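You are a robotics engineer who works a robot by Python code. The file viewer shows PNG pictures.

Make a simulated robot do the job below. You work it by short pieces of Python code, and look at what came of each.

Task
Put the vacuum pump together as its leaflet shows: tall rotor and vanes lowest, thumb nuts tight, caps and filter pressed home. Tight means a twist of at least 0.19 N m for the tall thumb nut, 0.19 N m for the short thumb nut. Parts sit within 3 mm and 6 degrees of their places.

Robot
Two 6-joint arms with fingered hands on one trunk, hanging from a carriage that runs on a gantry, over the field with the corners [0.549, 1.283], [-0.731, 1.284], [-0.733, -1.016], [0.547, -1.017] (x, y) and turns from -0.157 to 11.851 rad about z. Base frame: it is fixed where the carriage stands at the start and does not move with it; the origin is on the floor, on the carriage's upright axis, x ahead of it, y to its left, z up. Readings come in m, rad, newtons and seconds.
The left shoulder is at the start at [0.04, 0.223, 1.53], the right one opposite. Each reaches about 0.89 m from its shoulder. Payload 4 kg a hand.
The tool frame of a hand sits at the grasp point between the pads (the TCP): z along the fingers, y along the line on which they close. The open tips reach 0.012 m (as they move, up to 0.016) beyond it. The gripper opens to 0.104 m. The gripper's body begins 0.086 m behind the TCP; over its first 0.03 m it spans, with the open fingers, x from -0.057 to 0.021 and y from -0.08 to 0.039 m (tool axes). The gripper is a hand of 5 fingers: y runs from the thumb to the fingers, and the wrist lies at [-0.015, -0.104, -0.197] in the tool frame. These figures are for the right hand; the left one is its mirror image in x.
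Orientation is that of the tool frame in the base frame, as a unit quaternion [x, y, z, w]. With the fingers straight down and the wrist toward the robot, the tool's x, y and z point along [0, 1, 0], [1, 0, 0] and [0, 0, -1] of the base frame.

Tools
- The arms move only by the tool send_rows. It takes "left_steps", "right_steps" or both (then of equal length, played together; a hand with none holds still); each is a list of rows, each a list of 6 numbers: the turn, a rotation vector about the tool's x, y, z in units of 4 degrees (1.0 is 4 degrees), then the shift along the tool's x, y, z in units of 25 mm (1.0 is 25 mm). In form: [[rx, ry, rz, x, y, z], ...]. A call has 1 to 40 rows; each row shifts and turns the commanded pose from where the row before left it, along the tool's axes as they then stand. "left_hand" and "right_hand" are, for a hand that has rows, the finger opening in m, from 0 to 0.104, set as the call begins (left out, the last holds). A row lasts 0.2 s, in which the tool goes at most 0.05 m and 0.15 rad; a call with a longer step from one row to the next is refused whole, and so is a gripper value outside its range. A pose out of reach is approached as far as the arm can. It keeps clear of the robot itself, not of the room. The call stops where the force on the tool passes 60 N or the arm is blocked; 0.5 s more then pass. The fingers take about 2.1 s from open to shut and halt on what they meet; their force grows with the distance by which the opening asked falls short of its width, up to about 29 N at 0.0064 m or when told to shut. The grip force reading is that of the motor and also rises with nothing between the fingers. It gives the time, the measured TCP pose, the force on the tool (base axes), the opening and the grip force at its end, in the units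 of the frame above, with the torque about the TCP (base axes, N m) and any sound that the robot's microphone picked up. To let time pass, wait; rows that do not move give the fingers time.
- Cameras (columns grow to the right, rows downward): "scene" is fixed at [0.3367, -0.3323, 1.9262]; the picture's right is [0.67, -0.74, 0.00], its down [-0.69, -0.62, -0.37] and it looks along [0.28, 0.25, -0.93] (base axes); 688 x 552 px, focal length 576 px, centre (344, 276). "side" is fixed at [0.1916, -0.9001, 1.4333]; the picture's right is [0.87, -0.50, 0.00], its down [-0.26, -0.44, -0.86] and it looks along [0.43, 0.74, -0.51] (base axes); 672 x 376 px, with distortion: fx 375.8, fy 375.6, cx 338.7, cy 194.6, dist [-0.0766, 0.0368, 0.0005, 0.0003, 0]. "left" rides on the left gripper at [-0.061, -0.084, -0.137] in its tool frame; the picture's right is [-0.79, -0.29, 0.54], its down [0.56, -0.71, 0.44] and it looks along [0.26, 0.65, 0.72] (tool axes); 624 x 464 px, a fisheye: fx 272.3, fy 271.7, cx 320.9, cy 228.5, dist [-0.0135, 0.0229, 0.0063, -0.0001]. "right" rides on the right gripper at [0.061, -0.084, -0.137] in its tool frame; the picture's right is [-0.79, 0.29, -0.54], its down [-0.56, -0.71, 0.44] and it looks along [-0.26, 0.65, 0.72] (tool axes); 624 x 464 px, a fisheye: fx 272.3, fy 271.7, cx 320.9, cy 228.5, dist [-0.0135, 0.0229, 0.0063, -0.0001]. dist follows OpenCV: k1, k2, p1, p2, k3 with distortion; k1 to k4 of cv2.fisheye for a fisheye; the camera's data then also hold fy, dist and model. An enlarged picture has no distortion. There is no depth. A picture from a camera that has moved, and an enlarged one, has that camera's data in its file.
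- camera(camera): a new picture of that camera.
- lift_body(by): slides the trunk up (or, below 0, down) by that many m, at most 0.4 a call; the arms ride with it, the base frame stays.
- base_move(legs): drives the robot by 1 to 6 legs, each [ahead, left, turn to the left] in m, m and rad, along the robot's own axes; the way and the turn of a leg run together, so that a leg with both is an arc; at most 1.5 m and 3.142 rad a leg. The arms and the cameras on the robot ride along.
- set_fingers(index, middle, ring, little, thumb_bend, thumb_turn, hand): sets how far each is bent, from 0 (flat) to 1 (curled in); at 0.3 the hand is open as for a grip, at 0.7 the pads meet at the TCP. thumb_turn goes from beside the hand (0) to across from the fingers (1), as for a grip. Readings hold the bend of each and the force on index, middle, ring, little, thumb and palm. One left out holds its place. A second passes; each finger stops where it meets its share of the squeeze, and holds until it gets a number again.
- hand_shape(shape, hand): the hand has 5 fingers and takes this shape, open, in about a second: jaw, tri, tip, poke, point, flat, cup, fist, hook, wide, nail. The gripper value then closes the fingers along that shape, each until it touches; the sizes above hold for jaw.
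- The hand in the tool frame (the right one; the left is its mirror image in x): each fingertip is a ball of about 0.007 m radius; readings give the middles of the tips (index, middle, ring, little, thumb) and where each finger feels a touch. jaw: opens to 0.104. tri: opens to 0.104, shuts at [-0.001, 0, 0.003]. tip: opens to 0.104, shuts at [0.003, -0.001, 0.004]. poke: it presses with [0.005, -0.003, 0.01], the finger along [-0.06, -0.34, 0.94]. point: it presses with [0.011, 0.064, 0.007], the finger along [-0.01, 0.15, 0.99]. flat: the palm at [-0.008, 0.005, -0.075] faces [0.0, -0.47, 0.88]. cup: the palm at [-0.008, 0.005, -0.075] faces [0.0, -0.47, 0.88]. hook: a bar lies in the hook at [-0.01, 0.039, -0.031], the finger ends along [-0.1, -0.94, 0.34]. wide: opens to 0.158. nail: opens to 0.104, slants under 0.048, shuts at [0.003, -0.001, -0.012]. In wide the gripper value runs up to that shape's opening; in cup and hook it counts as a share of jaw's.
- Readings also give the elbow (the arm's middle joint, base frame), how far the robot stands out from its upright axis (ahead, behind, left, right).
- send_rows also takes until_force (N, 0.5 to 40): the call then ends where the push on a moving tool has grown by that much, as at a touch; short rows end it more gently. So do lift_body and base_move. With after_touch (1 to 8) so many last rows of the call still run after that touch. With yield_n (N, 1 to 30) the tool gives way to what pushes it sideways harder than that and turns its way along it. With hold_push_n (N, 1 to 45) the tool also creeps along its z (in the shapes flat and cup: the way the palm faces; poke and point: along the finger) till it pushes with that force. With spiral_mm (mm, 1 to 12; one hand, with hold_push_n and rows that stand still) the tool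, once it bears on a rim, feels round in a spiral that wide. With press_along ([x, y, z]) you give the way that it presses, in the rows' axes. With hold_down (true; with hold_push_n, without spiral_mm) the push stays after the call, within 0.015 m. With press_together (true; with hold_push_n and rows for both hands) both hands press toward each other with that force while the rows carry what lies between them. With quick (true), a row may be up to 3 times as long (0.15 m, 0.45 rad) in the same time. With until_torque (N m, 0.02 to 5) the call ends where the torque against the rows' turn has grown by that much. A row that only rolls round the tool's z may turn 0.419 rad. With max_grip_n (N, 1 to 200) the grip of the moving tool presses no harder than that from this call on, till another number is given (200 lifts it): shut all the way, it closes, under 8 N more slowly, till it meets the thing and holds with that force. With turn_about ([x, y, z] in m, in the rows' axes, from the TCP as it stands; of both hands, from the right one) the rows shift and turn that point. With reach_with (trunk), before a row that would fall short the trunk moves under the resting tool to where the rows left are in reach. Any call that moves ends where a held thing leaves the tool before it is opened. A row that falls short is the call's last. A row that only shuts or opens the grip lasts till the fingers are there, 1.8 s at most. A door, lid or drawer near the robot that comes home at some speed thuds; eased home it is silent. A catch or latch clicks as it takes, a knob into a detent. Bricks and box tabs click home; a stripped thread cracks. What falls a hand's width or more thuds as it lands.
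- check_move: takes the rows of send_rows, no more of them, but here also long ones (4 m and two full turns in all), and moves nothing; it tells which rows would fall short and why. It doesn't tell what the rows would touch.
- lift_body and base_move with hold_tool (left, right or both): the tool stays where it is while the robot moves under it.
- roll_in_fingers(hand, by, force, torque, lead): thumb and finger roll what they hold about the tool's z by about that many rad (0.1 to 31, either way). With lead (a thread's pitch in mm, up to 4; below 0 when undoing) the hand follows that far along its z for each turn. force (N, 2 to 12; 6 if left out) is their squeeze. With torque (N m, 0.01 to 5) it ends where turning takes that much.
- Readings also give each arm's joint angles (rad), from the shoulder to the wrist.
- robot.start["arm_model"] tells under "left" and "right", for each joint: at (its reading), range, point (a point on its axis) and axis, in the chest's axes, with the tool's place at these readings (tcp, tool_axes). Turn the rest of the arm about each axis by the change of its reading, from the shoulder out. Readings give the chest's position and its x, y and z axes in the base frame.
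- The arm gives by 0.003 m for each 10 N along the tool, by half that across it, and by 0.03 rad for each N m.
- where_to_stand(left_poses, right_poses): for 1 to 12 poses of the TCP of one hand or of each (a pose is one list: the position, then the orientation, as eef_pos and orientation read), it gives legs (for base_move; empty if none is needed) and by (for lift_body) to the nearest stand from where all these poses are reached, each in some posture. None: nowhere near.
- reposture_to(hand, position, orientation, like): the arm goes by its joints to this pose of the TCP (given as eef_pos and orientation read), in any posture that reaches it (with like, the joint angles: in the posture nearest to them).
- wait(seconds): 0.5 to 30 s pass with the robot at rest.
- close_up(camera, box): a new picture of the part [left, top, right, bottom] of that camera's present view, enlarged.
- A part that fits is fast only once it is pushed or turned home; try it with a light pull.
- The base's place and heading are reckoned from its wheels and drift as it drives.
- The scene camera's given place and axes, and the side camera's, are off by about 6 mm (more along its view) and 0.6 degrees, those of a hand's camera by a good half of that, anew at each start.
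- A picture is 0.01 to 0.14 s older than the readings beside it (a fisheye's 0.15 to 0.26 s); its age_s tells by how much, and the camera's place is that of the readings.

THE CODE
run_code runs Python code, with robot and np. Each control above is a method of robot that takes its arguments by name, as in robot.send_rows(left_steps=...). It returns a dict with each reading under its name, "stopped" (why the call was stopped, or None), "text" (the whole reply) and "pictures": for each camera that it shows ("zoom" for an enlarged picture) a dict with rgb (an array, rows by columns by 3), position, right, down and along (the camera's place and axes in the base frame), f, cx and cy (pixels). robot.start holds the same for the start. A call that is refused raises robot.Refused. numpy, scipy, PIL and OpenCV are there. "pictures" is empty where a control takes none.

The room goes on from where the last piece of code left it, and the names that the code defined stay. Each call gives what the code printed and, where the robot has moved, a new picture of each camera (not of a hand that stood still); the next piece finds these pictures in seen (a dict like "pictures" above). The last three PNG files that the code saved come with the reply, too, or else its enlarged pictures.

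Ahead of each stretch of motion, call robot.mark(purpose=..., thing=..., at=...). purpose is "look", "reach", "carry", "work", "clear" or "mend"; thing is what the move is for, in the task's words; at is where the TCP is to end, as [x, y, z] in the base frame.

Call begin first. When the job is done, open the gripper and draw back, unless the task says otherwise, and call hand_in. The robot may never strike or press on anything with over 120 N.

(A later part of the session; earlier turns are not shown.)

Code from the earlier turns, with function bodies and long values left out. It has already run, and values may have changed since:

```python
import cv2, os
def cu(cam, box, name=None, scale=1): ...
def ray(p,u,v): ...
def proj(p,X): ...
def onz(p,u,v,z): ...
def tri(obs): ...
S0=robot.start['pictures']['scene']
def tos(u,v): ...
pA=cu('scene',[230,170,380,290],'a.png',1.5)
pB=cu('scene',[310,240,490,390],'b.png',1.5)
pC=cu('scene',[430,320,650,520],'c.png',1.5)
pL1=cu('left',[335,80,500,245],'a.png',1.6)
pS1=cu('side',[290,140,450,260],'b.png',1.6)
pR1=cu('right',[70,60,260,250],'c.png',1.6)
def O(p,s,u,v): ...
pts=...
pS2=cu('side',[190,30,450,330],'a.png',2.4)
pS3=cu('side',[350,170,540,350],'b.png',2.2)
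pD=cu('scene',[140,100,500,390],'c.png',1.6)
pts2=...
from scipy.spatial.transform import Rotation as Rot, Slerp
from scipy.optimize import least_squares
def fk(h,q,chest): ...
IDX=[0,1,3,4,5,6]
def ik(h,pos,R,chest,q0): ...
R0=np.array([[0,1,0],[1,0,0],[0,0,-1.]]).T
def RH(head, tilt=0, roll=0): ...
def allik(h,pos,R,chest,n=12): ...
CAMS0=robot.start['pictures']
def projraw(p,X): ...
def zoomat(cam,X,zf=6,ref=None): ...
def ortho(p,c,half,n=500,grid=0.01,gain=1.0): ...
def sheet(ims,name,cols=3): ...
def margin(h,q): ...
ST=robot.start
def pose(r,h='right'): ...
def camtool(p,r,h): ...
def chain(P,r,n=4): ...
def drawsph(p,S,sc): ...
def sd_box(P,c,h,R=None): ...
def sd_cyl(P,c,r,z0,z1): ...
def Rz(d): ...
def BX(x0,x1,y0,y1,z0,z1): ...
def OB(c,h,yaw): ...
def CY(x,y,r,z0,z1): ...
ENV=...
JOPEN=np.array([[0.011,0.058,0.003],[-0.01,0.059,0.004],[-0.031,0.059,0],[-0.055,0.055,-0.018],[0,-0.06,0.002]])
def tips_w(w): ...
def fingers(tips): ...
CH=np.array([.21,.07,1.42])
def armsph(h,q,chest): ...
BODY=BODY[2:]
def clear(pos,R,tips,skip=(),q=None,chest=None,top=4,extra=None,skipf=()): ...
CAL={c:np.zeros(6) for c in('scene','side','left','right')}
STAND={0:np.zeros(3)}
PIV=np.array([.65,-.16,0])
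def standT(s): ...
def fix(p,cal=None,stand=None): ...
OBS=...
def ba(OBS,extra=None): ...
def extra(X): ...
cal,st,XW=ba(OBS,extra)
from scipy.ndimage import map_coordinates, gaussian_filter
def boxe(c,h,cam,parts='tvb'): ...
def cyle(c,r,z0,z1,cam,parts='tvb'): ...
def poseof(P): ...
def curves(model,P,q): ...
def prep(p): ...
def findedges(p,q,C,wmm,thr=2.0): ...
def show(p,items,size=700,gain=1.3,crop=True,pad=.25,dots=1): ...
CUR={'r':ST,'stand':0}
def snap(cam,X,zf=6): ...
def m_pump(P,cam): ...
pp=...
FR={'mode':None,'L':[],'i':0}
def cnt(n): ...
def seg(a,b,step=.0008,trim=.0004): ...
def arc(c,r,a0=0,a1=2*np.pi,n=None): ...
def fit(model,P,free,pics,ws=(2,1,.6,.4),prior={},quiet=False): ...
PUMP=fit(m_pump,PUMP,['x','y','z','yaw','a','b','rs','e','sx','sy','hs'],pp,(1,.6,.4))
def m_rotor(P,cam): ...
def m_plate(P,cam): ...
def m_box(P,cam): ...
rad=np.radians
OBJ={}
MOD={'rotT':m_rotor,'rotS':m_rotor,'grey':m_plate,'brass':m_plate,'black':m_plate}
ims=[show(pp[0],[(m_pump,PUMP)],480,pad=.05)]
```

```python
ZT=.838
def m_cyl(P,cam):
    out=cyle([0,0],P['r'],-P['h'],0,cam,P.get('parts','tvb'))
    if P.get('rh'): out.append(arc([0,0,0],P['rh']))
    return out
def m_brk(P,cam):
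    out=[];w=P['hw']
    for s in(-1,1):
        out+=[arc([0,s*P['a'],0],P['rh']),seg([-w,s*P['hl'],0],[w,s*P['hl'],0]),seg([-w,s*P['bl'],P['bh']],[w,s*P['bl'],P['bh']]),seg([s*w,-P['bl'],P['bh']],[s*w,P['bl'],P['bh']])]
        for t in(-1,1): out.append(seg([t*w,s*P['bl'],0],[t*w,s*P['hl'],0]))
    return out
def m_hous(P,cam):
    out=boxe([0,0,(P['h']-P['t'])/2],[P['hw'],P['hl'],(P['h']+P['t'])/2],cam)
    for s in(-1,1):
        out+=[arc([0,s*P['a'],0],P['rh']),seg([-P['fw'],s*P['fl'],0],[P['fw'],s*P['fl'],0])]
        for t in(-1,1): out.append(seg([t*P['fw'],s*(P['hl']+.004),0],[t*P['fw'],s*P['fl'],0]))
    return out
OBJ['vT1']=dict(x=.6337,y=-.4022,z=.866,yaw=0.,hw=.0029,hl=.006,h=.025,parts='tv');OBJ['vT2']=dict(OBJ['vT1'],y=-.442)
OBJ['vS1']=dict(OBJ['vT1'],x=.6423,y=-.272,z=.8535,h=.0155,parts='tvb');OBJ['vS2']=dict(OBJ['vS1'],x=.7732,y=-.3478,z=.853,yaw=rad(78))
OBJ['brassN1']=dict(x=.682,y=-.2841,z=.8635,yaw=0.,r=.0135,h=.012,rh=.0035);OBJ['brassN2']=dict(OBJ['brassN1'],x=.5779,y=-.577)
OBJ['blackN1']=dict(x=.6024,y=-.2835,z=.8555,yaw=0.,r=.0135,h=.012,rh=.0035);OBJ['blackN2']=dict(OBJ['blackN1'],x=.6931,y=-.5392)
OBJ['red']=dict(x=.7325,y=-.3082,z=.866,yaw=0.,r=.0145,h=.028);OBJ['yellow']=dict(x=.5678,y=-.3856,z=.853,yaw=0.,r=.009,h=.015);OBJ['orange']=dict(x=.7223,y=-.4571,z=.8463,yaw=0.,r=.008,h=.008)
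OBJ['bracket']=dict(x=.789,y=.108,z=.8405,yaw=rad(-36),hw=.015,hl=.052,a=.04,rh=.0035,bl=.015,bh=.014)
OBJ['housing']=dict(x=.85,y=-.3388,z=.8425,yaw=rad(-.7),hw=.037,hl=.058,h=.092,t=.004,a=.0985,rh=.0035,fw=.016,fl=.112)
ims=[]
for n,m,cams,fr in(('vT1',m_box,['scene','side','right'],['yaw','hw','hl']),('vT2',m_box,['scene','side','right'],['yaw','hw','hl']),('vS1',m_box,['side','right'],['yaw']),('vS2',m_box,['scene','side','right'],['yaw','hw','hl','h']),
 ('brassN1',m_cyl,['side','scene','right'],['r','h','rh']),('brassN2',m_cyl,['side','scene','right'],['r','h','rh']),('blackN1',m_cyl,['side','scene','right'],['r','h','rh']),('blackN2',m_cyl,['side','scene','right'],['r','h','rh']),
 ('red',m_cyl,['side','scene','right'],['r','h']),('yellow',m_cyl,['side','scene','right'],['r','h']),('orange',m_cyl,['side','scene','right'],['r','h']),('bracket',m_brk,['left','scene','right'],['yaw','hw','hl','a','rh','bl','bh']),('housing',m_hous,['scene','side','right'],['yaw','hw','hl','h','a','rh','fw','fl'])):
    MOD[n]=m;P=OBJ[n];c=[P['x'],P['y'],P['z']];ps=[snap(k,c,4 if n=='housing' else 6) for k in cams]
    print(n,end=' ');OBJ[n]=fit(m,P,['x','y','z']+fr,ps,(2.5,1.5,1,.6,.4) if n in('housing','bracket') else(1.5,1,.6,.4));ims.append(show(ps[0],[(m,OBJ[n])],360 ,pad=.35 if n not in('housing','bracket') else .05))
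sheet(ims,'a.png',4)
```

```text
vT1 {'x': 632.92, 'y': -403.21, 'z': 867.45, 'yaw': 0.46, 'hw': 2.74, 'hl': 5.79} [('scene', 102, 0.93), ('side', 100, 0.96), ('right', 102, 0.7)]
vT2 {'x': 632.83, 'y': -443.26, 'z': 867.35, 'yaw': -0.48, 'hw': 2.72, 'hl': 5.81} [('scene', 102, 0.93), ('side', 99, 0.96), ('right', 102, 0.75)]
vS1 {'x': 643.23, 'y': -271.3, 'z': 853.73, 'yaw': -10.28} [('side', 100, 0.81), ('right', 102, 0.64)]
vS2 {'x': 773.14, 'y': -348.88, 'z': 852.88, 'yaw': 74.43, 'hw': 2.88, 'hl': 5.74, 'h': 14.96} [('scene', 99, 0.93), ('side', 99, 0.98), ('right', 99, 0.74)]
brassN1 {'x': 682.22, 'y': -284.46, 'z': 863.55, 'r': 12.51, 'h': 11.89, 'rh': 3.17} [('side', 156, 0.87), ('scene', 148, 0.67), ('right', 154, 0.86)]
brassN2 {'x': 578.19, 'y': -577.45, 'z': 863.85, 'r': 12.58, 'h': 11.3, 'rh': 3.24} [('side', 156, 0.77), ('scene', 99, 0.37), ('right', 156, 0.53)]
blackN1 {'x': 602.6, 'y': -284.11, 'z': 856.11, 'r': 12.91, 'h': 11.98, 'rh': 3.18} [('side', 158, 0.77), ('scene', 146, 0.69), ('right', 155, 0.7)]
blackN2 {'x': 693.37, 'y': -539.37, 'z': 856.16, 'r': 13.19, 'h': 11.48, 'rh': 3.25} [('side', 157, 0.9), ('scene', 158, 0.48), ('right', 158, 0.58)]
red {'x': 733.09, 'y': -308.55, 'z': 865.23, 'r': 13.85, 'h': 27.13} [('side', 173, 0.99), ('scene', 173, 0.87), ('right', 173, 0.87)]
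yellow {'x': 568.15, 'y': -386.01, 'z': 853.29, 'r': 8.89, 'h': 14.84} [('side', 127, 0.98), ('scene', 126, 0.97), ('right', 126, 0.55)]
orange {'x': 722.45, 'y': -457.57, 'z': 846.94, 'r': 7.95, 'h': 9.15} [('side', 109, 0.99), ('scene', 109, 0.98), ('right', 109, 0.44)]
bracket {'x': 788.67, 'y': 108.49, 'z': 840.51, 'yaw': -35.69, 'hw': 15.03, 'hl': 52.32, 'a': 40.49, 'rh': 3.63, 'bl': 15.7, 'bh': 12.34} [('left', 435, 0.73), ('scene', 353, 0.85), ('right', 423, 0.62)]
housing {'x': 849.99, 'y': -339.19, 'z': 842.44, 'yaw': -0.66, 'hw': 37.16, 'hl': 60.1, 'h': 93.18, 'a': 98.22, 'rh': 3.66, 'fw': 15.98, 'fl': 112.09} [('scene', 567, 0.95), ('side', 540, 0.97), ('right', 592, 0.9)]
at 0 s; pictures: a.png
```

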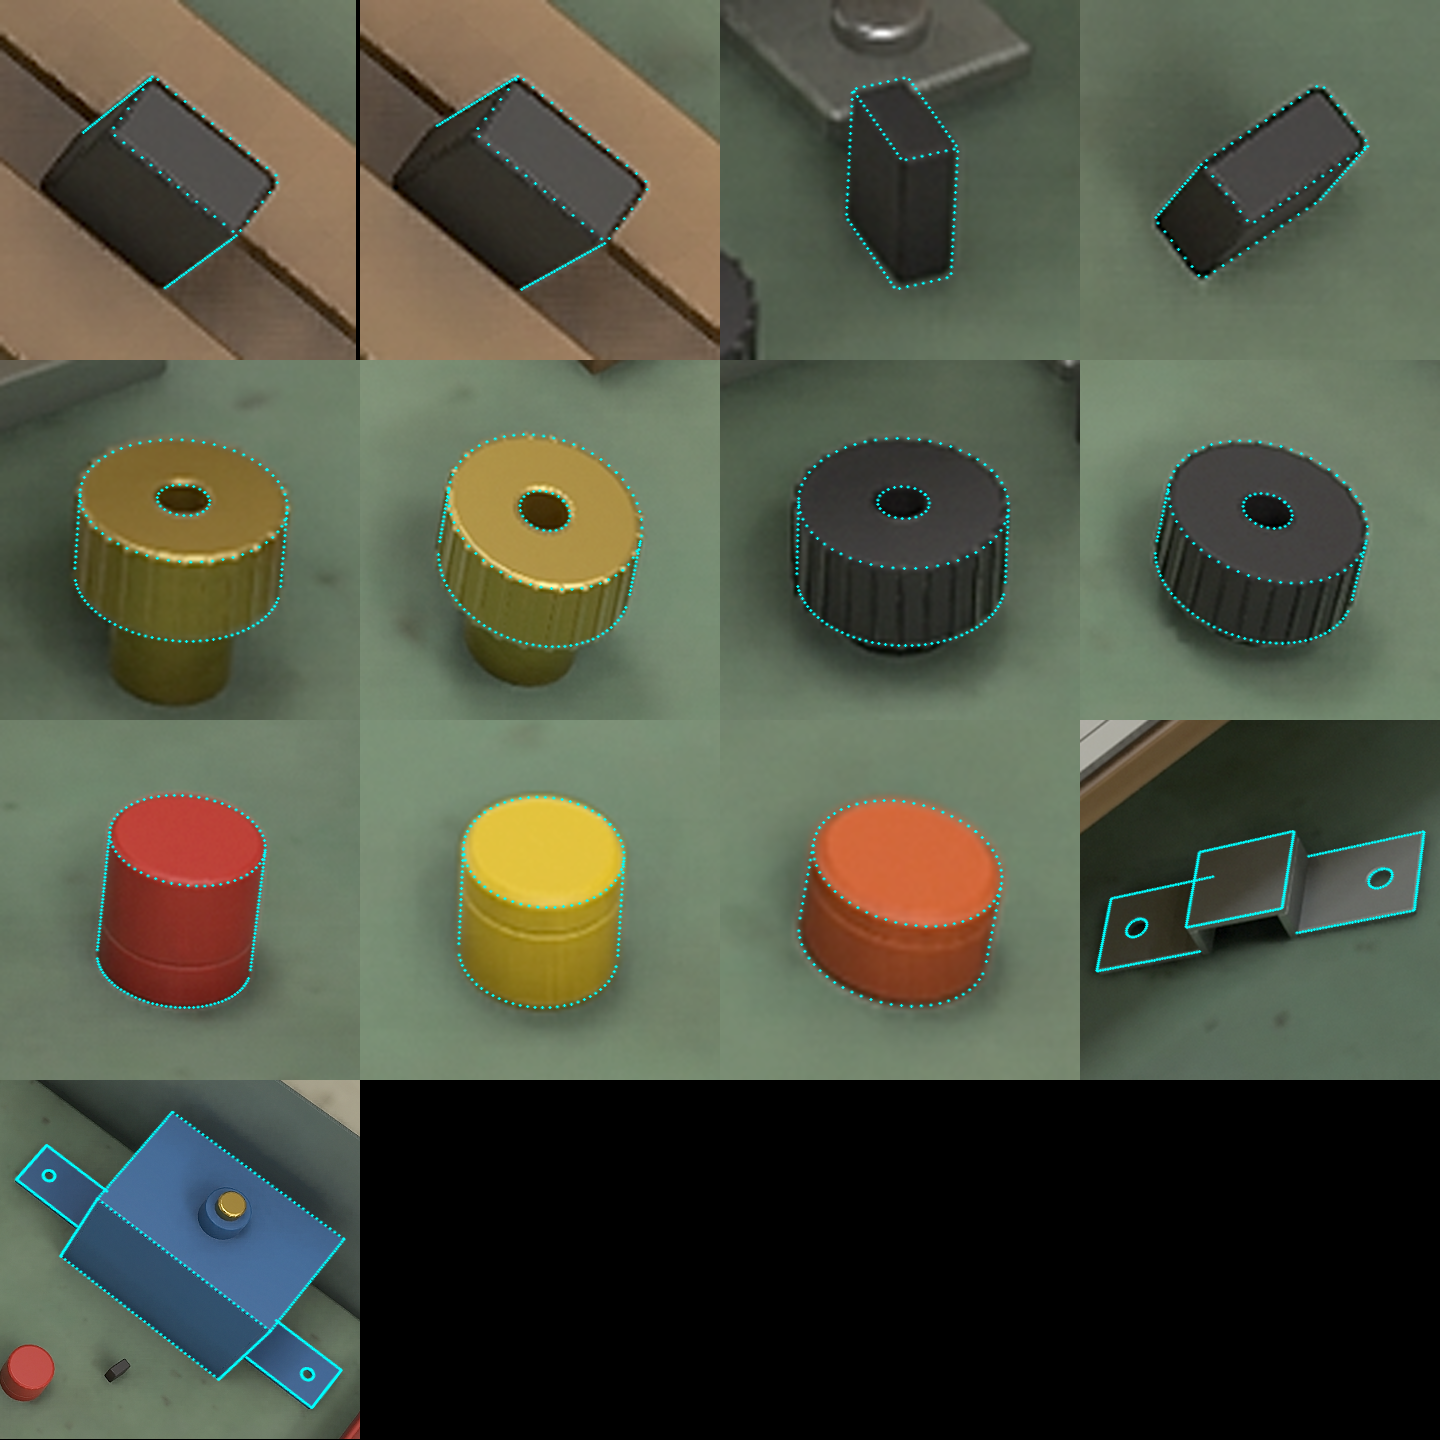

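```python
ZP=.9383;PX,PY=PUMP['x'],PUMP['y']
def envobj(n):
    P=OBJ[n]
    if 'r' in P: return CY(P['x'],P['y'],P['r'],ZT,P['z'])
    top=P['z']+P.get('bh',0)
    return OB([P['x'],P['y'],(ZT+top)/2],[P['hw'],P['hl'],(top-ZT)/2],np.degrees(P['yaw']))
ENV.update({'table':BX(.526,.91,-1.4,.302,.80,ZT),'wall':BX(.902,1.2,-2,2,0,3),'plate':BX(.579,.703,-.2775,-.0485,.927,ZP),'motor':CY(PX,PY,.046,ZT,.93),'foot':BX(.605,.712,-.232,-.094,ZT,.846),'tabs':BX(.647,.671,-.256,-.07,ZT,.846),
'studL':CY(PX,PY+.04,.003,.93,1.017),'studR':CY(PX,PY-.04,.003,.93,1.017),'shaft':BX(PX,PX+.006,PY-.004,PY+.004,.93,.989),'sL':CY(PX,PY+.0985,.003,.93,.955),'sR':CY(PX,PY-.0985,.003,.93,.955),'inlet':CY(.5963,-.1072,.009,.93,.957),
'shelf':BX(.759,.905,-.148,.292,.926,.940),'legR':BX(.766,.905,-.141,-.121,ZT,.93),'housing':BX(.812,.888,-.40,-.279,ZT,.936),'flangeH':BX(.833,.868,-.452,-.226,ZT,.843),'rail':BX(.616,.647,-.565,-.383,ZT,.847),'tray':BX(.765,.895,-.6,-.47,ZT,.862)})
for n in OBJ:
    if n!='housing': ENV[n]=envobj(n)
ENV['brown']=OB([.846,-.026,.846],[.029,.052,.008],-10)
CMD={h:pose(ST,h) for h in('left','right')}
def smooth(p0,R0_,wps,v=.035,w=.12,blend=.04,ease=2.0):
    # waypoints (pos,R); corners are rounded, speed eases in and out; returns poses per row
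    P=[np.array(p0,float)]+[np.array(a[0],float) for a in wps];Rs=[R0_]+[a[1] for a in wps]
    D=[max(np.linalg.norm(P[i+1]-P[i])/v,Rot.from_matrix(Rs[i+1]@Rs[i].T).magnitude()/w,1e-4) for i in range(len(wps))]
    T=np.r_[0,np.cumsum(D)];sl=Slerp(T,Rot.from_matrix(Rs));P=np.array(P)
    def at(t):
        p=np.array([np.interp(t,T,P[:,k]) for k in range(3)])
        for i in range(1,len(T)-1):
            l0=np.linalg.norm(P[i]-P[i-1])+1e-9;l1=np.linalg.norm(P[i+1]-P[i])+1e-9;b=min(blend,l0/2,l1/2)
            ta,tb=T[i]-D[i-1]*b/l0,T[i]+D[i]*b/l1
            if ta<t<tb:
                s=(t-ta)/(T[i]-ta)/2 if t<T[i] else .5+(t-T[i])/(tb-T[i])/2
                A=P[i]+(P[i-1]-P[i])*b/l0;B=P[i]+(P[i+1]-P[i])*b/l1;p=(1-s)**2*A+2*s*(1-s)*P[i]+s*s*B
        return p,sl(min(max(t,0),T[-1])).as_matrix()
    n=int(np.ceil(T[-1]+ease));k=np.arange(n)+.5;sp=np.minimum(1,np.minimum(k,n-k)/max(ease,1e-6));ts=np.cumsum(sp)/sp.sum()*T[-1]
    return [at(t) for t in ts]
def torows(p,R,path):
    rows=[]
    for p1,R1 in path:
        rows.append([float(a) for a in np.r_[Rot.from_matrix(R.T@R1).as_rotvec()/rad(4),R.T@(p1-p)/.025]]);p,R=p1,R1
    return rows
def ikpath(h,path,chest,q0):
    out=[];q=np.array(q0)
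    for p,R in path:
        q,e=ik(h,p,R,chest,q);out.append((q,e))
    return out
ch0=np.array(ST['chest position'])
for tgt in ([.13,.15,.98,-50,0],[.12,.17,.95,-40,0],[.12,.2,.95,-30,0],[.1,.2,.92,-45,10],[.12,.25,.97,-30,0]):
    path=smooth(*CMD['left'],[(tgt[:3],RH(tgt[3],tgt[4]))]);o=ikpath('left',path,ch0,ST['left_joint angles'])
    q=o[-1][0];A=armsph('left',q,ch0)
    print(tgt,max(e for _,e in o).round(4),np.round(q[IDX],2),np.min([margin('left',q_) for q_,_ in o],0).round(2),'xmax',(A[:,0]+A[:,3]).max().round(3),'elbow',fk('left',q,ch0)[2][3])
    print('   ',robot.check_move(left_steps=torows(*CMD['left'],path))['text'][:200])
```

```text
[0.13, 0.15, 0.98, -50, 0] 0.1072 [-1.15  0.96  2.34 -2.86  0.33 -3.  ] [0.   0.89 0.14 0.   0.48 0.  ] xmax 0.141 elbow [-0.1278  0.5058  1.421 ]
    left hand would fall short: row 5, 6, 7, 8, 9, 10, 11, 12 (row 5: joint 6 at its end (1 is at the shoulder); short by 0.03 m and 0.087 rad; another posture of the arm reaches the last pose; with reach
[0.12, 0.17, 0.95, -40, 0] 0.0987 [-1.12  0.77  2.24 -2.86  0.35 -3.  ] [0.03 0.89 0.17 0.   0.48 0.  ] xmax 0.125 elbow [-0.1707  0.4622  1.3936]
    left hand would fall short: row 6, 7, 8, 9, 10, 11, 12, 13 (row 6: joint 6 at its end (1 is at the shoulder); short by 0.03 m and 0.052 rad; another posture of the arm reaches the last pose; with reac
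[0.12, 0.2, 0.95, -30, 0] 0.0633 [-1.07  0.67  2.16 -2.86  0.37 -3.  ] [0.08 0.89 0.16 0.   0.48 0.  ] xmax 0.124 elbow [-0.1841  0.4358  1.3725]
    left hand would fall short: row 7, 8, 9, 10, 11, 12, 13 (row 7: joint 6 at its end (1 is at the shoulder); short by 0.005 m and 0.017 rad; another posture of the arm reaches the last pose; with reach_
[0.1, 0.2, 0.92, -45, 10] 0.1108 [-1.15  0.84  2.11 -2.86  0.12 -3.  ] [0.   0.89 0.18 0.   0.49 0.  ] xmax 0.106 elbow [-0.1598  0.4781  1.4068]
    left hand would fall short: row 6, 7, 8, 9, 10, 11, 12, 13, 14 (row 6: joint 6 at its end (1 is at the shoulder); short by 0.008 m and 0.017 rad; another posture of the arm reaches the last pose; with
[0.12, 0.25, 0.97, -30, 0] 0.0256 [-1.08  0.79  2.14 -2.86  0.31 -3.  ] [0.07 0.9  0.16 0.   0.48 0.  ] xmax 0.13 elbow [-0.1601  0.4682  1.3885]
    left hand would fall short: row 9, 10, 11 (row 9: joint 6 at its end (1 is at the shoulder); short by 0.011 m and 0.017 rad; another posture of the arm reaches the last pose; with reach_with the robot
at 0 s; pictures: scene, side
```

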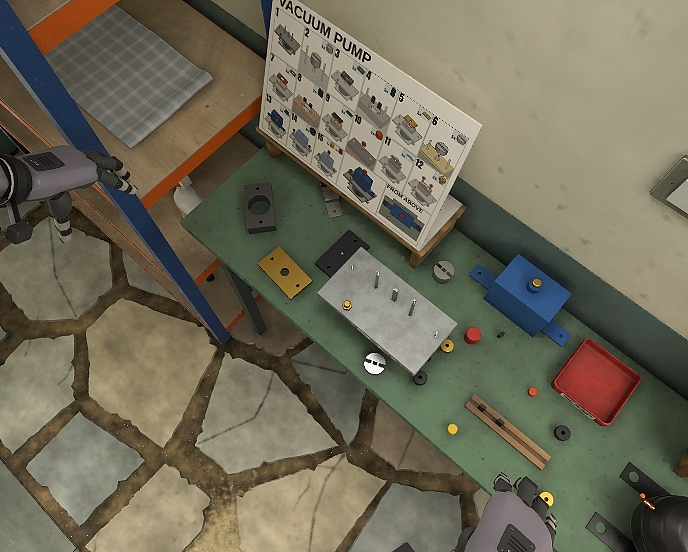

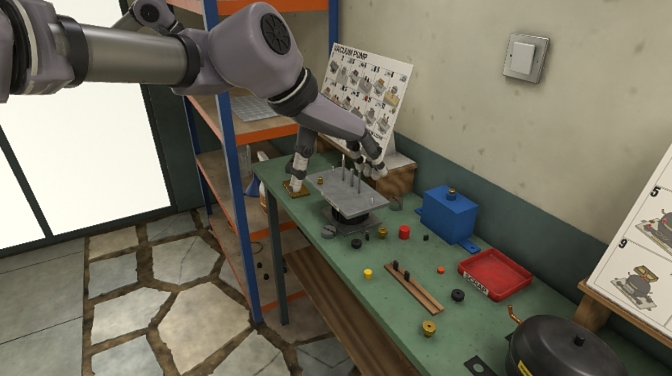

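```python
def leftcam(p,R):
    t0,R0_=pose(ST,'left');c=dict(CAMS0['left']);D=R@R0_.T;c['position']=p+D@(c['position']-t0)
    for k in('right','down','along'):c[k]=D@c[k]
    return c
HS=np.vstack([BODY,fingers(JOPEN)[0]]);HL=HS*[-1,1,1,1]
qL0=np.array(ST['left_joint angles']);rs=np.random.RandomState(1);res=[]
for k in range(6000):
    q=np.array([rs.uniform(-1.05,-.3),rs.uniform(0,.6),0,rs.uniform(1,2.35),rs.uniform(-2.8,-1.3),rs.uniform(.5,1.85),rs.uniform(-2.9,-1)])
    p,R,J=fk('left',q,CH);P=HL[:,:3]@R.T+p
    xm=max((P[:,0]+HL[:,3]).max(),J[5][0]+.06)
    if xm>.395 or P[:,1].min()<CH[1]+.06: continue
    c=leftcam(p,R);u,v=projraw(c,[PX,PY,.97])[0]
    if 380<u<560 and 50<v<300: res.append((np.abs(q-qL0).sum(),np.round(q[IDX],2),round(xm,3),int(u),int(v),np.round(c['position'],2),np.round(J[3]-CH,2),np.round(p-CH,2)))
for r in sorted(res,key=lambda r:r[0])[:12]:print(r[1:])
```

```text
(array([-1.05,  0.46,  2.21, -2.44,  0.66, -2.48]), np.float64(0.376), 551, 65, array([0.29, 0.23, 1.09]), array([-0.21,  0.38, -0.18]), array([ 0.1 ,  0.13, -0.49]))
(array([-0.86,  0.41,  1.82, -1.62,  1.16, -2.83]), np.float64(0.359), 505, 64, array([0.34, 0.3 , 1.06]), array([-0.18,  0.36, -0.23]), array([ 0.08,  0.11, -0.47]))
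(array([-0.94,  0.37,  1.91, -1.89,  0.84, -2.77]), np.float64(0.358), 555, 88, array([0.32, 0.27, 1.05]), array([-0.2 ,  0.35, -0.21]), array([ 0.09,  0.11, -0.51]))
(array([-0.8 ,  0.58,  1.6 , -1.36,  1.27, -2.81]), np.float64(0.383), 535, 107, array([0.36, 0.39, 1.03]), array([-0.14,  0.41, -0.22]), array([ 0.08,  0.19, -0.48]))
(array([-1.01,  0.41,  1.97, -1.44,  1.09, -2.69]), np.float64(0.343), 464, 97, array([0.32, 0.31, 1.1 ]), array([-0.21,  0.36, -0.19]), array([ 0.08,  0.09, -0.39]))
(array([-0.98,  0.52,  1.98, -1.54,  1.17, -2.45]), np.float64(0.361), 529, 81, array([0.34, 0.31, 1.09]), array([-0.19,  0.4 , -0.19]), array([ 0.06,  0.11, -0.41]))
(array([-0.97,  0.36,  1.96, -1.37,  1.13, -2.7 ]), np.float64(0.357), 432, 106, array([0.34, 0.31, 1.11]), array([-0.21,  0.34, -0.21]), array([ 0.1 ,  0.08, -0.38]))
(array([-0.91,  0.41,  2.04, -1.36,  1.12, -2.5 ]), np.float64(0.392), 415, 116, array([0.37, 0.31, 1.13]), array([-0.19,  0.36, -0.22]), array([ 0.13,  0.08, -0.34]))
(array([-0.61,  0.36,  1.24, -1.44,  1.8 , -2.71]), np.float64(0.384), 547, 69, array([0.36, 0.37, 0.94]), array([-0.12,  0.34, -0.28]), array([ 0.05,  0.16, -0.47]))
(array([-0.96,  0.54,  2.17, -1.98,  0.85, -1.93]), np.float64(0.388), 553, 206, array([0.37, 0.29, 1.11]), array([-0.18,  0.4 , -0.2 ]), array([ 0.13,  0.1 , -0.43]))
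(array([-0.94,  0.29,  1.97, -1.92,  0.78, -2.24]), np.float64(0.389), 553, 235, array([0.35, 0.28, 1.06]), array([-0.21,  0.32, -0.22]), array([ 0.14,  0.09, -0.48]))
(array([-0.97,  0.42,  2.08, -1.71,  1.12, -1.86]), np.float64(0.385), 557, 190, array([0.36, 0.29, 1.08]), array([-0.2 ,  0.36, -0.2 ]), array([ 0.1 ,  0.08, -0.4 ]))
at 0 s; pictures: none, as the robot has not moved
```

```python
def upd(r):
    if 'right_eef_pos' in r: CUR['r']={**CUR['r'],**{k:v for k,v in r.items() if k!='pictures'}}
    return r
def toW(p,R):
    Rs,ts=standT(STAND[CUR['stand']]);return Rs@p+ts,Rs@R
def frW(p,R):
    Rs,ts=standT(STAND[CUR['stand']]);return Rs.T@(np.array(p)-ts),Rs.T@R
def here(): return toW(*pose(CUR['r']))
def hdg(R):
    e=Rot.from_matrix(R@R0.T).as_euler('ZYX',degrees=True);return np.array([e[0],-e[1],e[2]])
def rep(r):
    p,R=here();c=CUR['r']
    print('t %.1f stop:%s W'%(c['t'],r.get('stopped')),p,np.round(hdg(R),2),'F',c['right_wrist_force'],'M',c['right_moment'],'w',c['right_width'],'ff',c['right_finger forces'])
    for l in r['text'].split('\n'):
        if not(l.startswith(('left_','right_','t:','trunk t','robot x','stands out','chest'))): print('  >',l)
def newstand():
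    s=max(STAND)+1;STAND[s]=STAND[CUR['stand']].copy();CUR['stand']=s
qL1=np.array([-.95,.42,0,1.95,-1.7,1.0,-2.55]);n=20
s=(1-np.cos(np.pi*np.arange(1,n+1)/n))/2*.6+np.arange(1,n+1)/n*.4
pathL=[fk('left',qL0+(qL1-qL0)*a,ch0)[:2] for a in s]
p,R,J=fk('left',qL1,CH);P=HL[:,:3]@R.T+p;print((P[:,0]+HL[:,3]).max(),projraw(leftcam(p,R),[PX,PY,.97]),P[:,1].min())
pr,Rr=pose(ST);tgt=np.array([.72-.21,-.28-.07,1.075+.108]);sl=Slerp([0,1],Rot.from_matrix([Rr,RH(-4,-4,5)]))
pathR=[(pr+(tgt-pr)*a,sl(min(a,1)).as_matrix()) for a in s]
rowsL=torows(*fk('left',qL0,ch0)[:2],pathL);rowsR=torows(pr,Rr,pathR)
print(np.linalg.norm(np.array(rowsL)[:,:3],axis=1).max()*rad(4),np.linalg.norm(np.array(rowsL)[:,3:],axis=1).max()*.025)
print(max((HL[:,:3]@R.T+p)[:,0].max() for p,R in pathL),max((HL[:,:3]@R.T+p)[:,1].max() for p,R in pathL))
print(robot.check_move(left_steps=rowsL,right_steps=rowsR)['text'])
```

```text
0.3571104045890348 [[534.8568 117.1721]] 0.15981267164541527
0.11984954146574635 0.027898757990144036
0.4548551065570783 0.2724267499021782
every row is in reach
left fingertips at the last pose, as now bent (base frame): [[0.122, 0.09, 1.028], [0.104, 0.093, 1.017], [0.087, 0.102, 1.007], [0.069, 0.125, 1.001], [0.058, 0.098, 1.126]]
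right fingertips at the last pose, as now bent (base frame): [[0.568, -0.343, 1.177], [0.567, -0.363, 1.174], [0.566, -0.385, 1.176], [0.561, -0.41, 1.192], [0.451, -0.345, 1.185]]
at 0 s; pictures: scene, side
```

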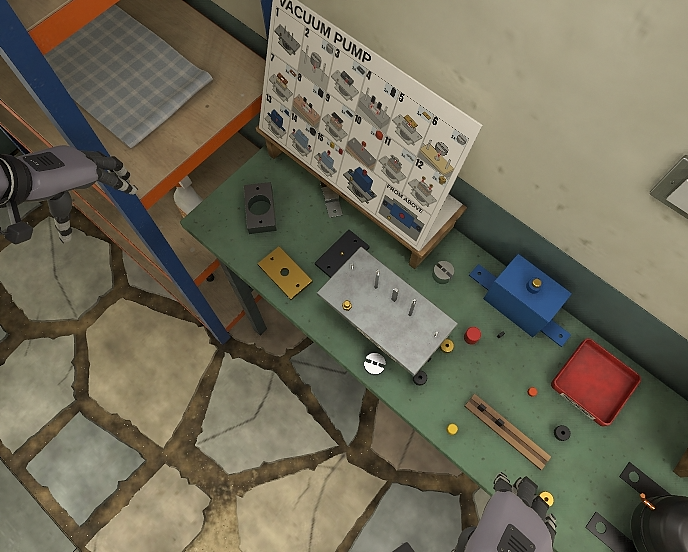

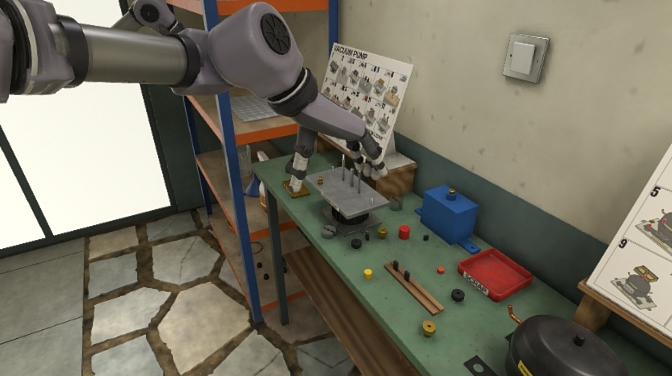

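```python
OBJ['brown']=dict(OBJ['grey'],x=.849,y=-.026,z=.854,yaw=rad(-9),h=.016);MOD['brown']=m_plate
ps=[snap('left',[.84,-.02,.85]),snap('right',[.84,-.02,.85]),snap('side',[.84,-.02,.85])]
for k,(u,v) in {'nl':(337,450),'nr':(537,328)}.items(): print(k,onz(fix(pL1),u/1.6,v/1.6,ZT))
print('hole',onz(fix(pL1),481/1.6,292/1.6,.854))
print('back edge',onz(fix(pS1),748/1.6,258/1.6,ZT),onz(fix(pS3),582/2.2,100/2.2,ZT),onz(fix(pS3),1350/2.2,627/2.2,ZT),onz(fix(pC),680/1.5,0/1.5,ZT),onz(fix(pC),1030/1.5,263/1.5,ZT))
print('shelf top/bottom front', tri([O(fix(pR1),1.6,716,402),O(fix(pL1),1.6,738,52),O(fix(pD),1.6,856,470)]),tri([O(fix(pR1),1.6,716,418),O(fix(pL1),1.6,738,76)]))
sheet([show(p,[(m_plate,OBJ['brown'])],700,gain=2.0,pad=.3) for p in ps[:2]],'a.png',2)
```

```text
nl [0.8268 0.0294 0.838 ]
nr [ 0.8109 -0.0735  0.838 ]
hole [ 0.8389 -0.0651  0.854 ]
back edge [ 0.9047 -0.1365  0.838 ] [ 0.9034 -0.1394  0.838 ] [ 0.8997 -0.6849  0.838 ] [ 0.9033 -0.4475  0.838 ] [ 0.9012 -0.6355  0.838 ]
shelf top/bottom front (array([ 0.7632, -0.1452,  0.9402]), [0.0024710463166676046, 0.0024849871312804515, 0.0021216060304458263]) (array([ 0.7651, -0.147 ,  0.9283]), [0.001730359824370884, 0.00173035982437053])
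at 0 s; pictures: a.png
```

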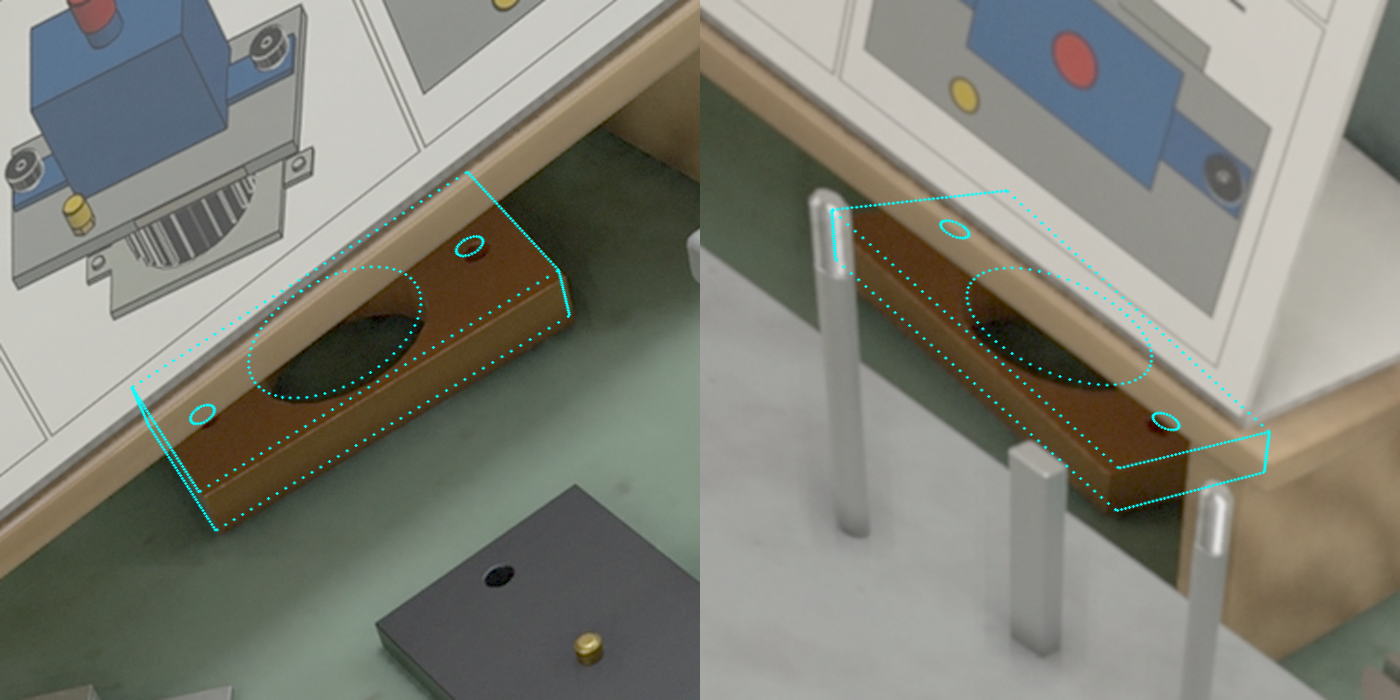

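```python
OBJ['brown'].update(x=.847,y=-.0265);ENV['brown']=envobj('brown')
robot.mark(purpose='reach',thing='tall rotor',at=[.72,-.28,1.075])
r=upd(robot.send_rows(left_steps=rowsL,right_steps=rowsR));rep(r);print(r['left_joint angles'],r['left_eef_pos'],pathL[-1][0],tgt,r['chest position'])
if not r['stopped']:
    r=upd(robot.lift_body(by=-.108));rep(r)
    r=upd(robot.base_move(legs=[[.21,.07,0]]));newstand();rep(r);print(r['robot x, y, heading'],r['chest position'])
    r=upd(robot.hand_shape(shape='tri',hand='right'));rep(r);print(r['right_fingertips'],r['right_bend'])
```

```text
t 4.5 stop:None W [ 0.51   -0.3496  1.1832] [-3.87 -4.15  5.13] F [0.6, -0.9, -0.7] M [0.05, 0.02, -0.01] w 0.1037 ff [0.1, 0.0, 0.1, 0.1, 0.1, 0.1]
  > left joints allow a turn about the tool's z of: [0.175, -1.396]
  > right joints allow a turn about the tool's z of: [1.396, -1.571]
[-0.949, 0.421, 0.0, 1.948, -1.696, 1.004, -2.552] [0.086, 0.098, 1.0747] [0.0849 0.0975 1.0729] [ 0.51  -0.35   1.183] [-0.001, -0.0, 1.5284]
t 6.4 stop:None W [ 0.5105 -0.3496  1.0764] [-3.8  -3.99  5.14] F [0.4, -0.3, 0.0] M [0.02, 0.0, -0.03] w 0.1037 ff [0.1, 0.1, 0.0, 0.1, 0.0, 0.1]
t 8.4 stop:None W [ 0.7286 -0.2739  1.0755] [-3.48 -3.97  4.99] F [0.2, 0.9, 0.6] M [-0.01, 0.02, -0.02] w 0.1037 ff [0.1, 0.0, 0.1, 0.0, 0.0, 0.1]
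[0.2167, 0.0663, 0.007] [0.217, 0.0726, 1.4217]
t 9.3 stop:None W [ 0.7288 -0.2738  1.0754] [-3.48 -3.97  4.99] F [0.3, 0.9, -0.6] M [-0.01, 0.0, 0.01] w 0.1038 ff [0.0, 0.0, 0.0, 0.0, 0.0, 0.0]
[[0.0108, 0.0575, 0.0032], [-0.0101, 0.059, 0.0039], [-0.0266, -0.0073, -0.0525], [-0.043, -0.0104, -0.0552], [-0.0003, -0.0596, 0.0018]] [0.3, 0.3, 0.93, 0.92, 0.3, 0.98]
at 9 s; pictures: scene, right, left, side
```

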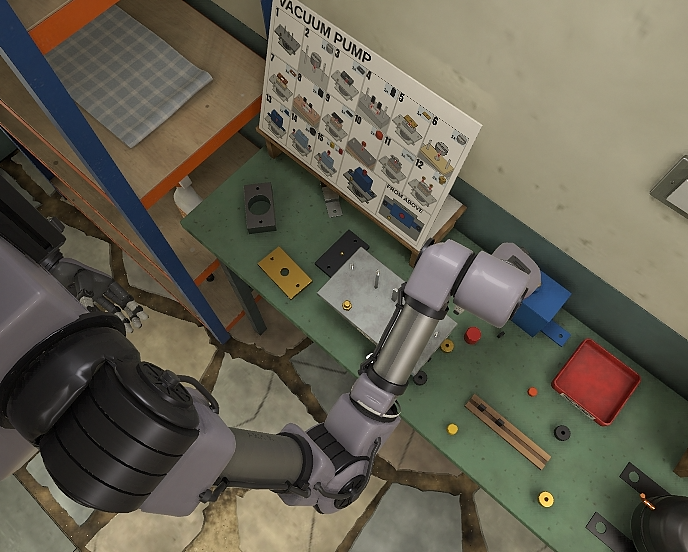

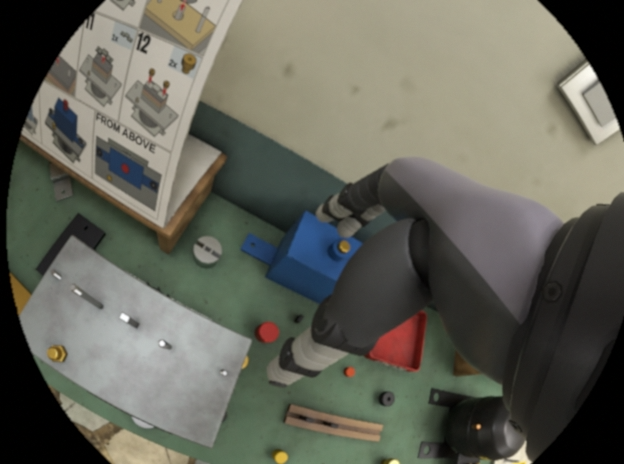

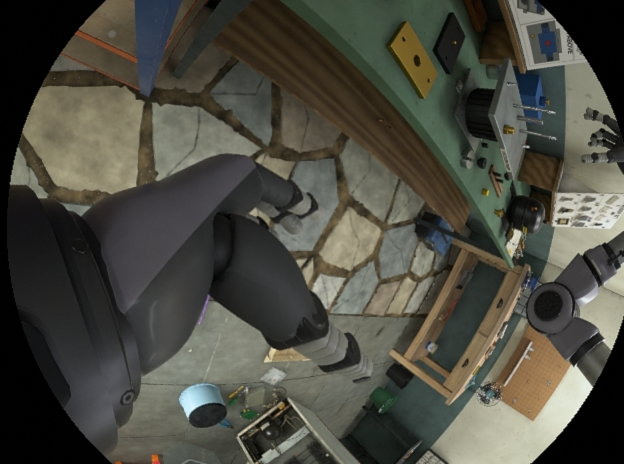

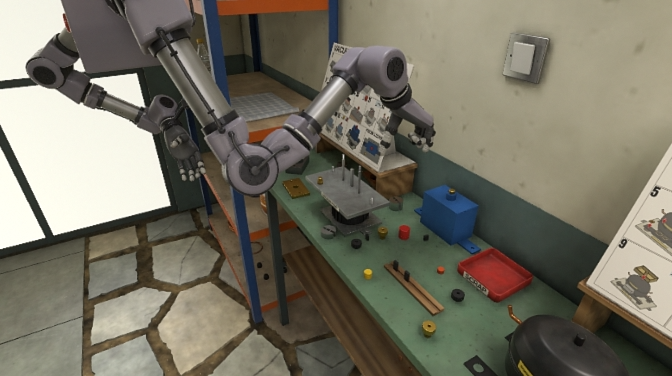

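```python
fix0=fix
def fix(p,cal=None,stand=None):
    q=fix0(p,cal,stand)
    if p.get('adj') is not None and cal is None:
        a=p['adj'];pos,Rc=a['pose'];n0,N0=a['nom']   # nominal camera frame -> registered frame
        D=Rc@N0.T;q['position']=pos+D@(p['position']-n0)
        for k in('right','down','along'):q[k]=D@p[k]
    return q
ADJ={}
def rawcam(cam):
    r=CUR['r'];p0=dict(CAMS0[cam]);p0['cam']=cam;p0.pop('adj',None)
    if cam in('left','right'):
        t,R=pose(r,cam);t0,R0_=pose(ST,cam);D=R@R0_.T
        p0['position']=t+D@(p0['position']-t0)
        for k in('right','down','along'):p0[k]=D@p0[k]
        p0['tool']=(t,R);p0['stand']=CUR['stand']
        a=ADJ.get(cam)
        if a is not None and a['key']==(tuple(t),CUR['stand']): p0['adj']=a
    return p0
def snap(cam,X,zf=6):
    p0=rawcam(cam);p=zoomat(cam,X,zf,fix(p0));p['cam']=cam
    for k in('tool','stand','adj'):
        if k in p0:p[k]=p0[k]
    return p
def frame(q): return np.stack([q['right'],q['down'],q['along']],1)
def orth(M):
    U,_,V=np.linalg.svd(M);return U@V
HE=[]
def regcam(cam,groups,ws=(5,2.5,1.2,.6,.4),prior=(.01,.02),store=True,pics=None):
    # groups: list of (model,P,zoom)
    pics=pics or [snap(cam,poseof(P)[0],zf) for m,P,zf in groups];p0=rawcam(cam);q0=fix(p0)
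    n0=pics[0]['position'].copy();N0=orth(frame(p0));pos0=fix(pics[0])['position'].copy();Rc0=orth(frame(q0))
    a={'nom':(n0,N0),'pose':(pos0,Rc0),'key':(tuple(p0['tool'][0]),CUR['stand'])}
    for p in pics:p['adj']=a
    x=np.zeros(6)
    def setx(x): a['pose']=(pos0+x[:3],Rot.from_rotvec(x[3:]).as_matrix()@Rc0)
    for w in ws:
        E=[]
        for p,(m,P,zf) in zip(pics,groups):
            q=fix(p);C=curves(m,P,q);E.append(findedges(p,q,C,w)+(np.vstack(C),))
        def f(x,split=False):
            setx(x);r=[(((proj(fix(p),X)-e)*n).sum(1)/max(ppm*.15,.6))[ok] for p,(e,n,ok,ppm,X) in zip(pics,E)]
            return r if split else np.concatenate(r+[x[:3]/prior[0]*3,x[3:]/prior[1]*3])
        x=least_squares(f,x,loss='cauchy',f_scale=max(1,w*2),x_scale=1e-3).x;rr=f(x,True)
    print(cam,'reg',np.round(x[:3]*1000,2),np.round(np.degrees(x[3:]),2),[(len(r),round(float((np.abs(r)<1.5).mean()),2) if len(r) else 0) for r in rr])
    ADJ[cam]=a
    if store: HE.append(dict(cam=cam,tool=p0['tool'],stand=CUR['stand'],a=a,t=CUR['r']['t']))
    return pics
def m_top(P,cam):
    c=[seg([.7024,-.0492,0],[.7016,-.2768,0]),seg([.5797,-.0489,0],[.5792,-.2765,0]),seg([.5797,-.0489,0],[.7024,-.0492,0]),seg([.5792,-.2765,0],[.7016,-.2768,0])]
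    return c
G=[(m_pump,PUMP,2.2),(m_rotor,OBJ['rotT'],6),(m_hous,OBJ['housing'],3),(m_cyl,OBJ['red'],6),(m_plate,OBJ['black'],5),(m_cyl,OBJ['blackN2'],6),(m_cyl,OBJ['yellow'],6),(m_cyl,OBJ['orange'],6)]
pics=regcam('right',G,ws=(8,5,2.5,1.2,.6,.4))
sheet([show(p,[g[:2]],360,pad=.1) for p,g in zip(pics,G)],'a.png',4)
```

```text
right reg [ 1.35 -0.71 -1.2 ] [0.06 0.02 0.04] [(383, 0.8), (351, 0.96), (342, 0.99), (168, 0.8), (205, 0.85), (158, 0.78), (126, 0.95), (109, 0.98)]
at 9 s; pictures: a.png
```

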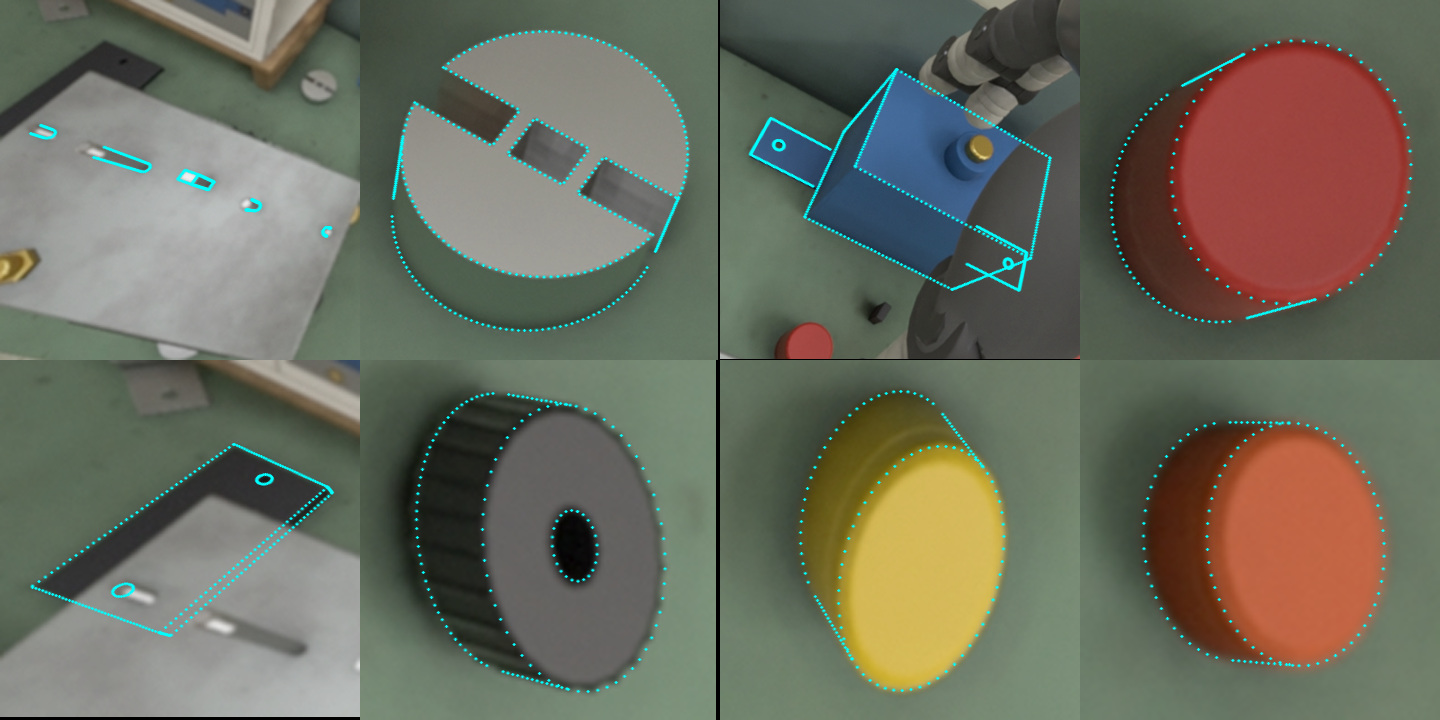

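```python
STAND[1]=np.array([.00135,-.0007,0.])
ADJ['right']['key']=ADJ['right']['key']
GL=[(m_pump,PUMP,5),(m_plate,OBJ['brass'],5),(m_plate,OBJ['black'],6),(m_rotor,OBJ['rotS'],6),(m_hous,OBJ['housing'],5),(m_cyl,OBJ['yellow'],6),(m_cyl,OBJ['brassN2'],6)]
pics=regcam('left',GL,ws=(6,3,1.5,.8,.5))
def tipsW():
    p,R=here();return np.array(CUR['r']['right_fingertips'])@R.T+p
def showtips(cam,zf=5,size=480,idx=(0,1,4)):
    T=tipsW()[list(idx)];p=snap(cam,T.mean(0),zf);q=fix(p)
    s=size/p['rgb'].shape[1];im=cv2.resize(p['rgb'],None,fx=s,fy=s,interpolation=cv2.INTER_CUBIC)
    for t in T:
        d=t-q['position'];d/=np.linalg.norm(d);e1=np.cross(d,[0,0,1]);e1/=np.linalg.norm(e1);e2=np.cross(d,e1);a=np.linspace(0,6.283,30)[:,None]
        for u,v in proj(q,t+.007*(np.cos(a)*e1+np.sin(a)*e2))*s-.5: cv2.circle(im,(int(u*8),int(v*8)),7,(0,255,255),-1,cv2.LINE_AA,3)
    return im
sheet([show(pics[0],[GL[0][:2]],700,pad=.1),showtips('side',6,700),showtips('left',6,700),showtips('right',2.6,700)],'a.png',2)
```

```text
left reg [-0.73  3.62 -2.15] [-0.18  0.   -0.05] [(361, 0.83), (374, 0.94), (318, 0.97), (328, 0.97), (334, 0.66), (127, 0.81), (157, 0.85)]
at 9 s; pictures: a.png
```

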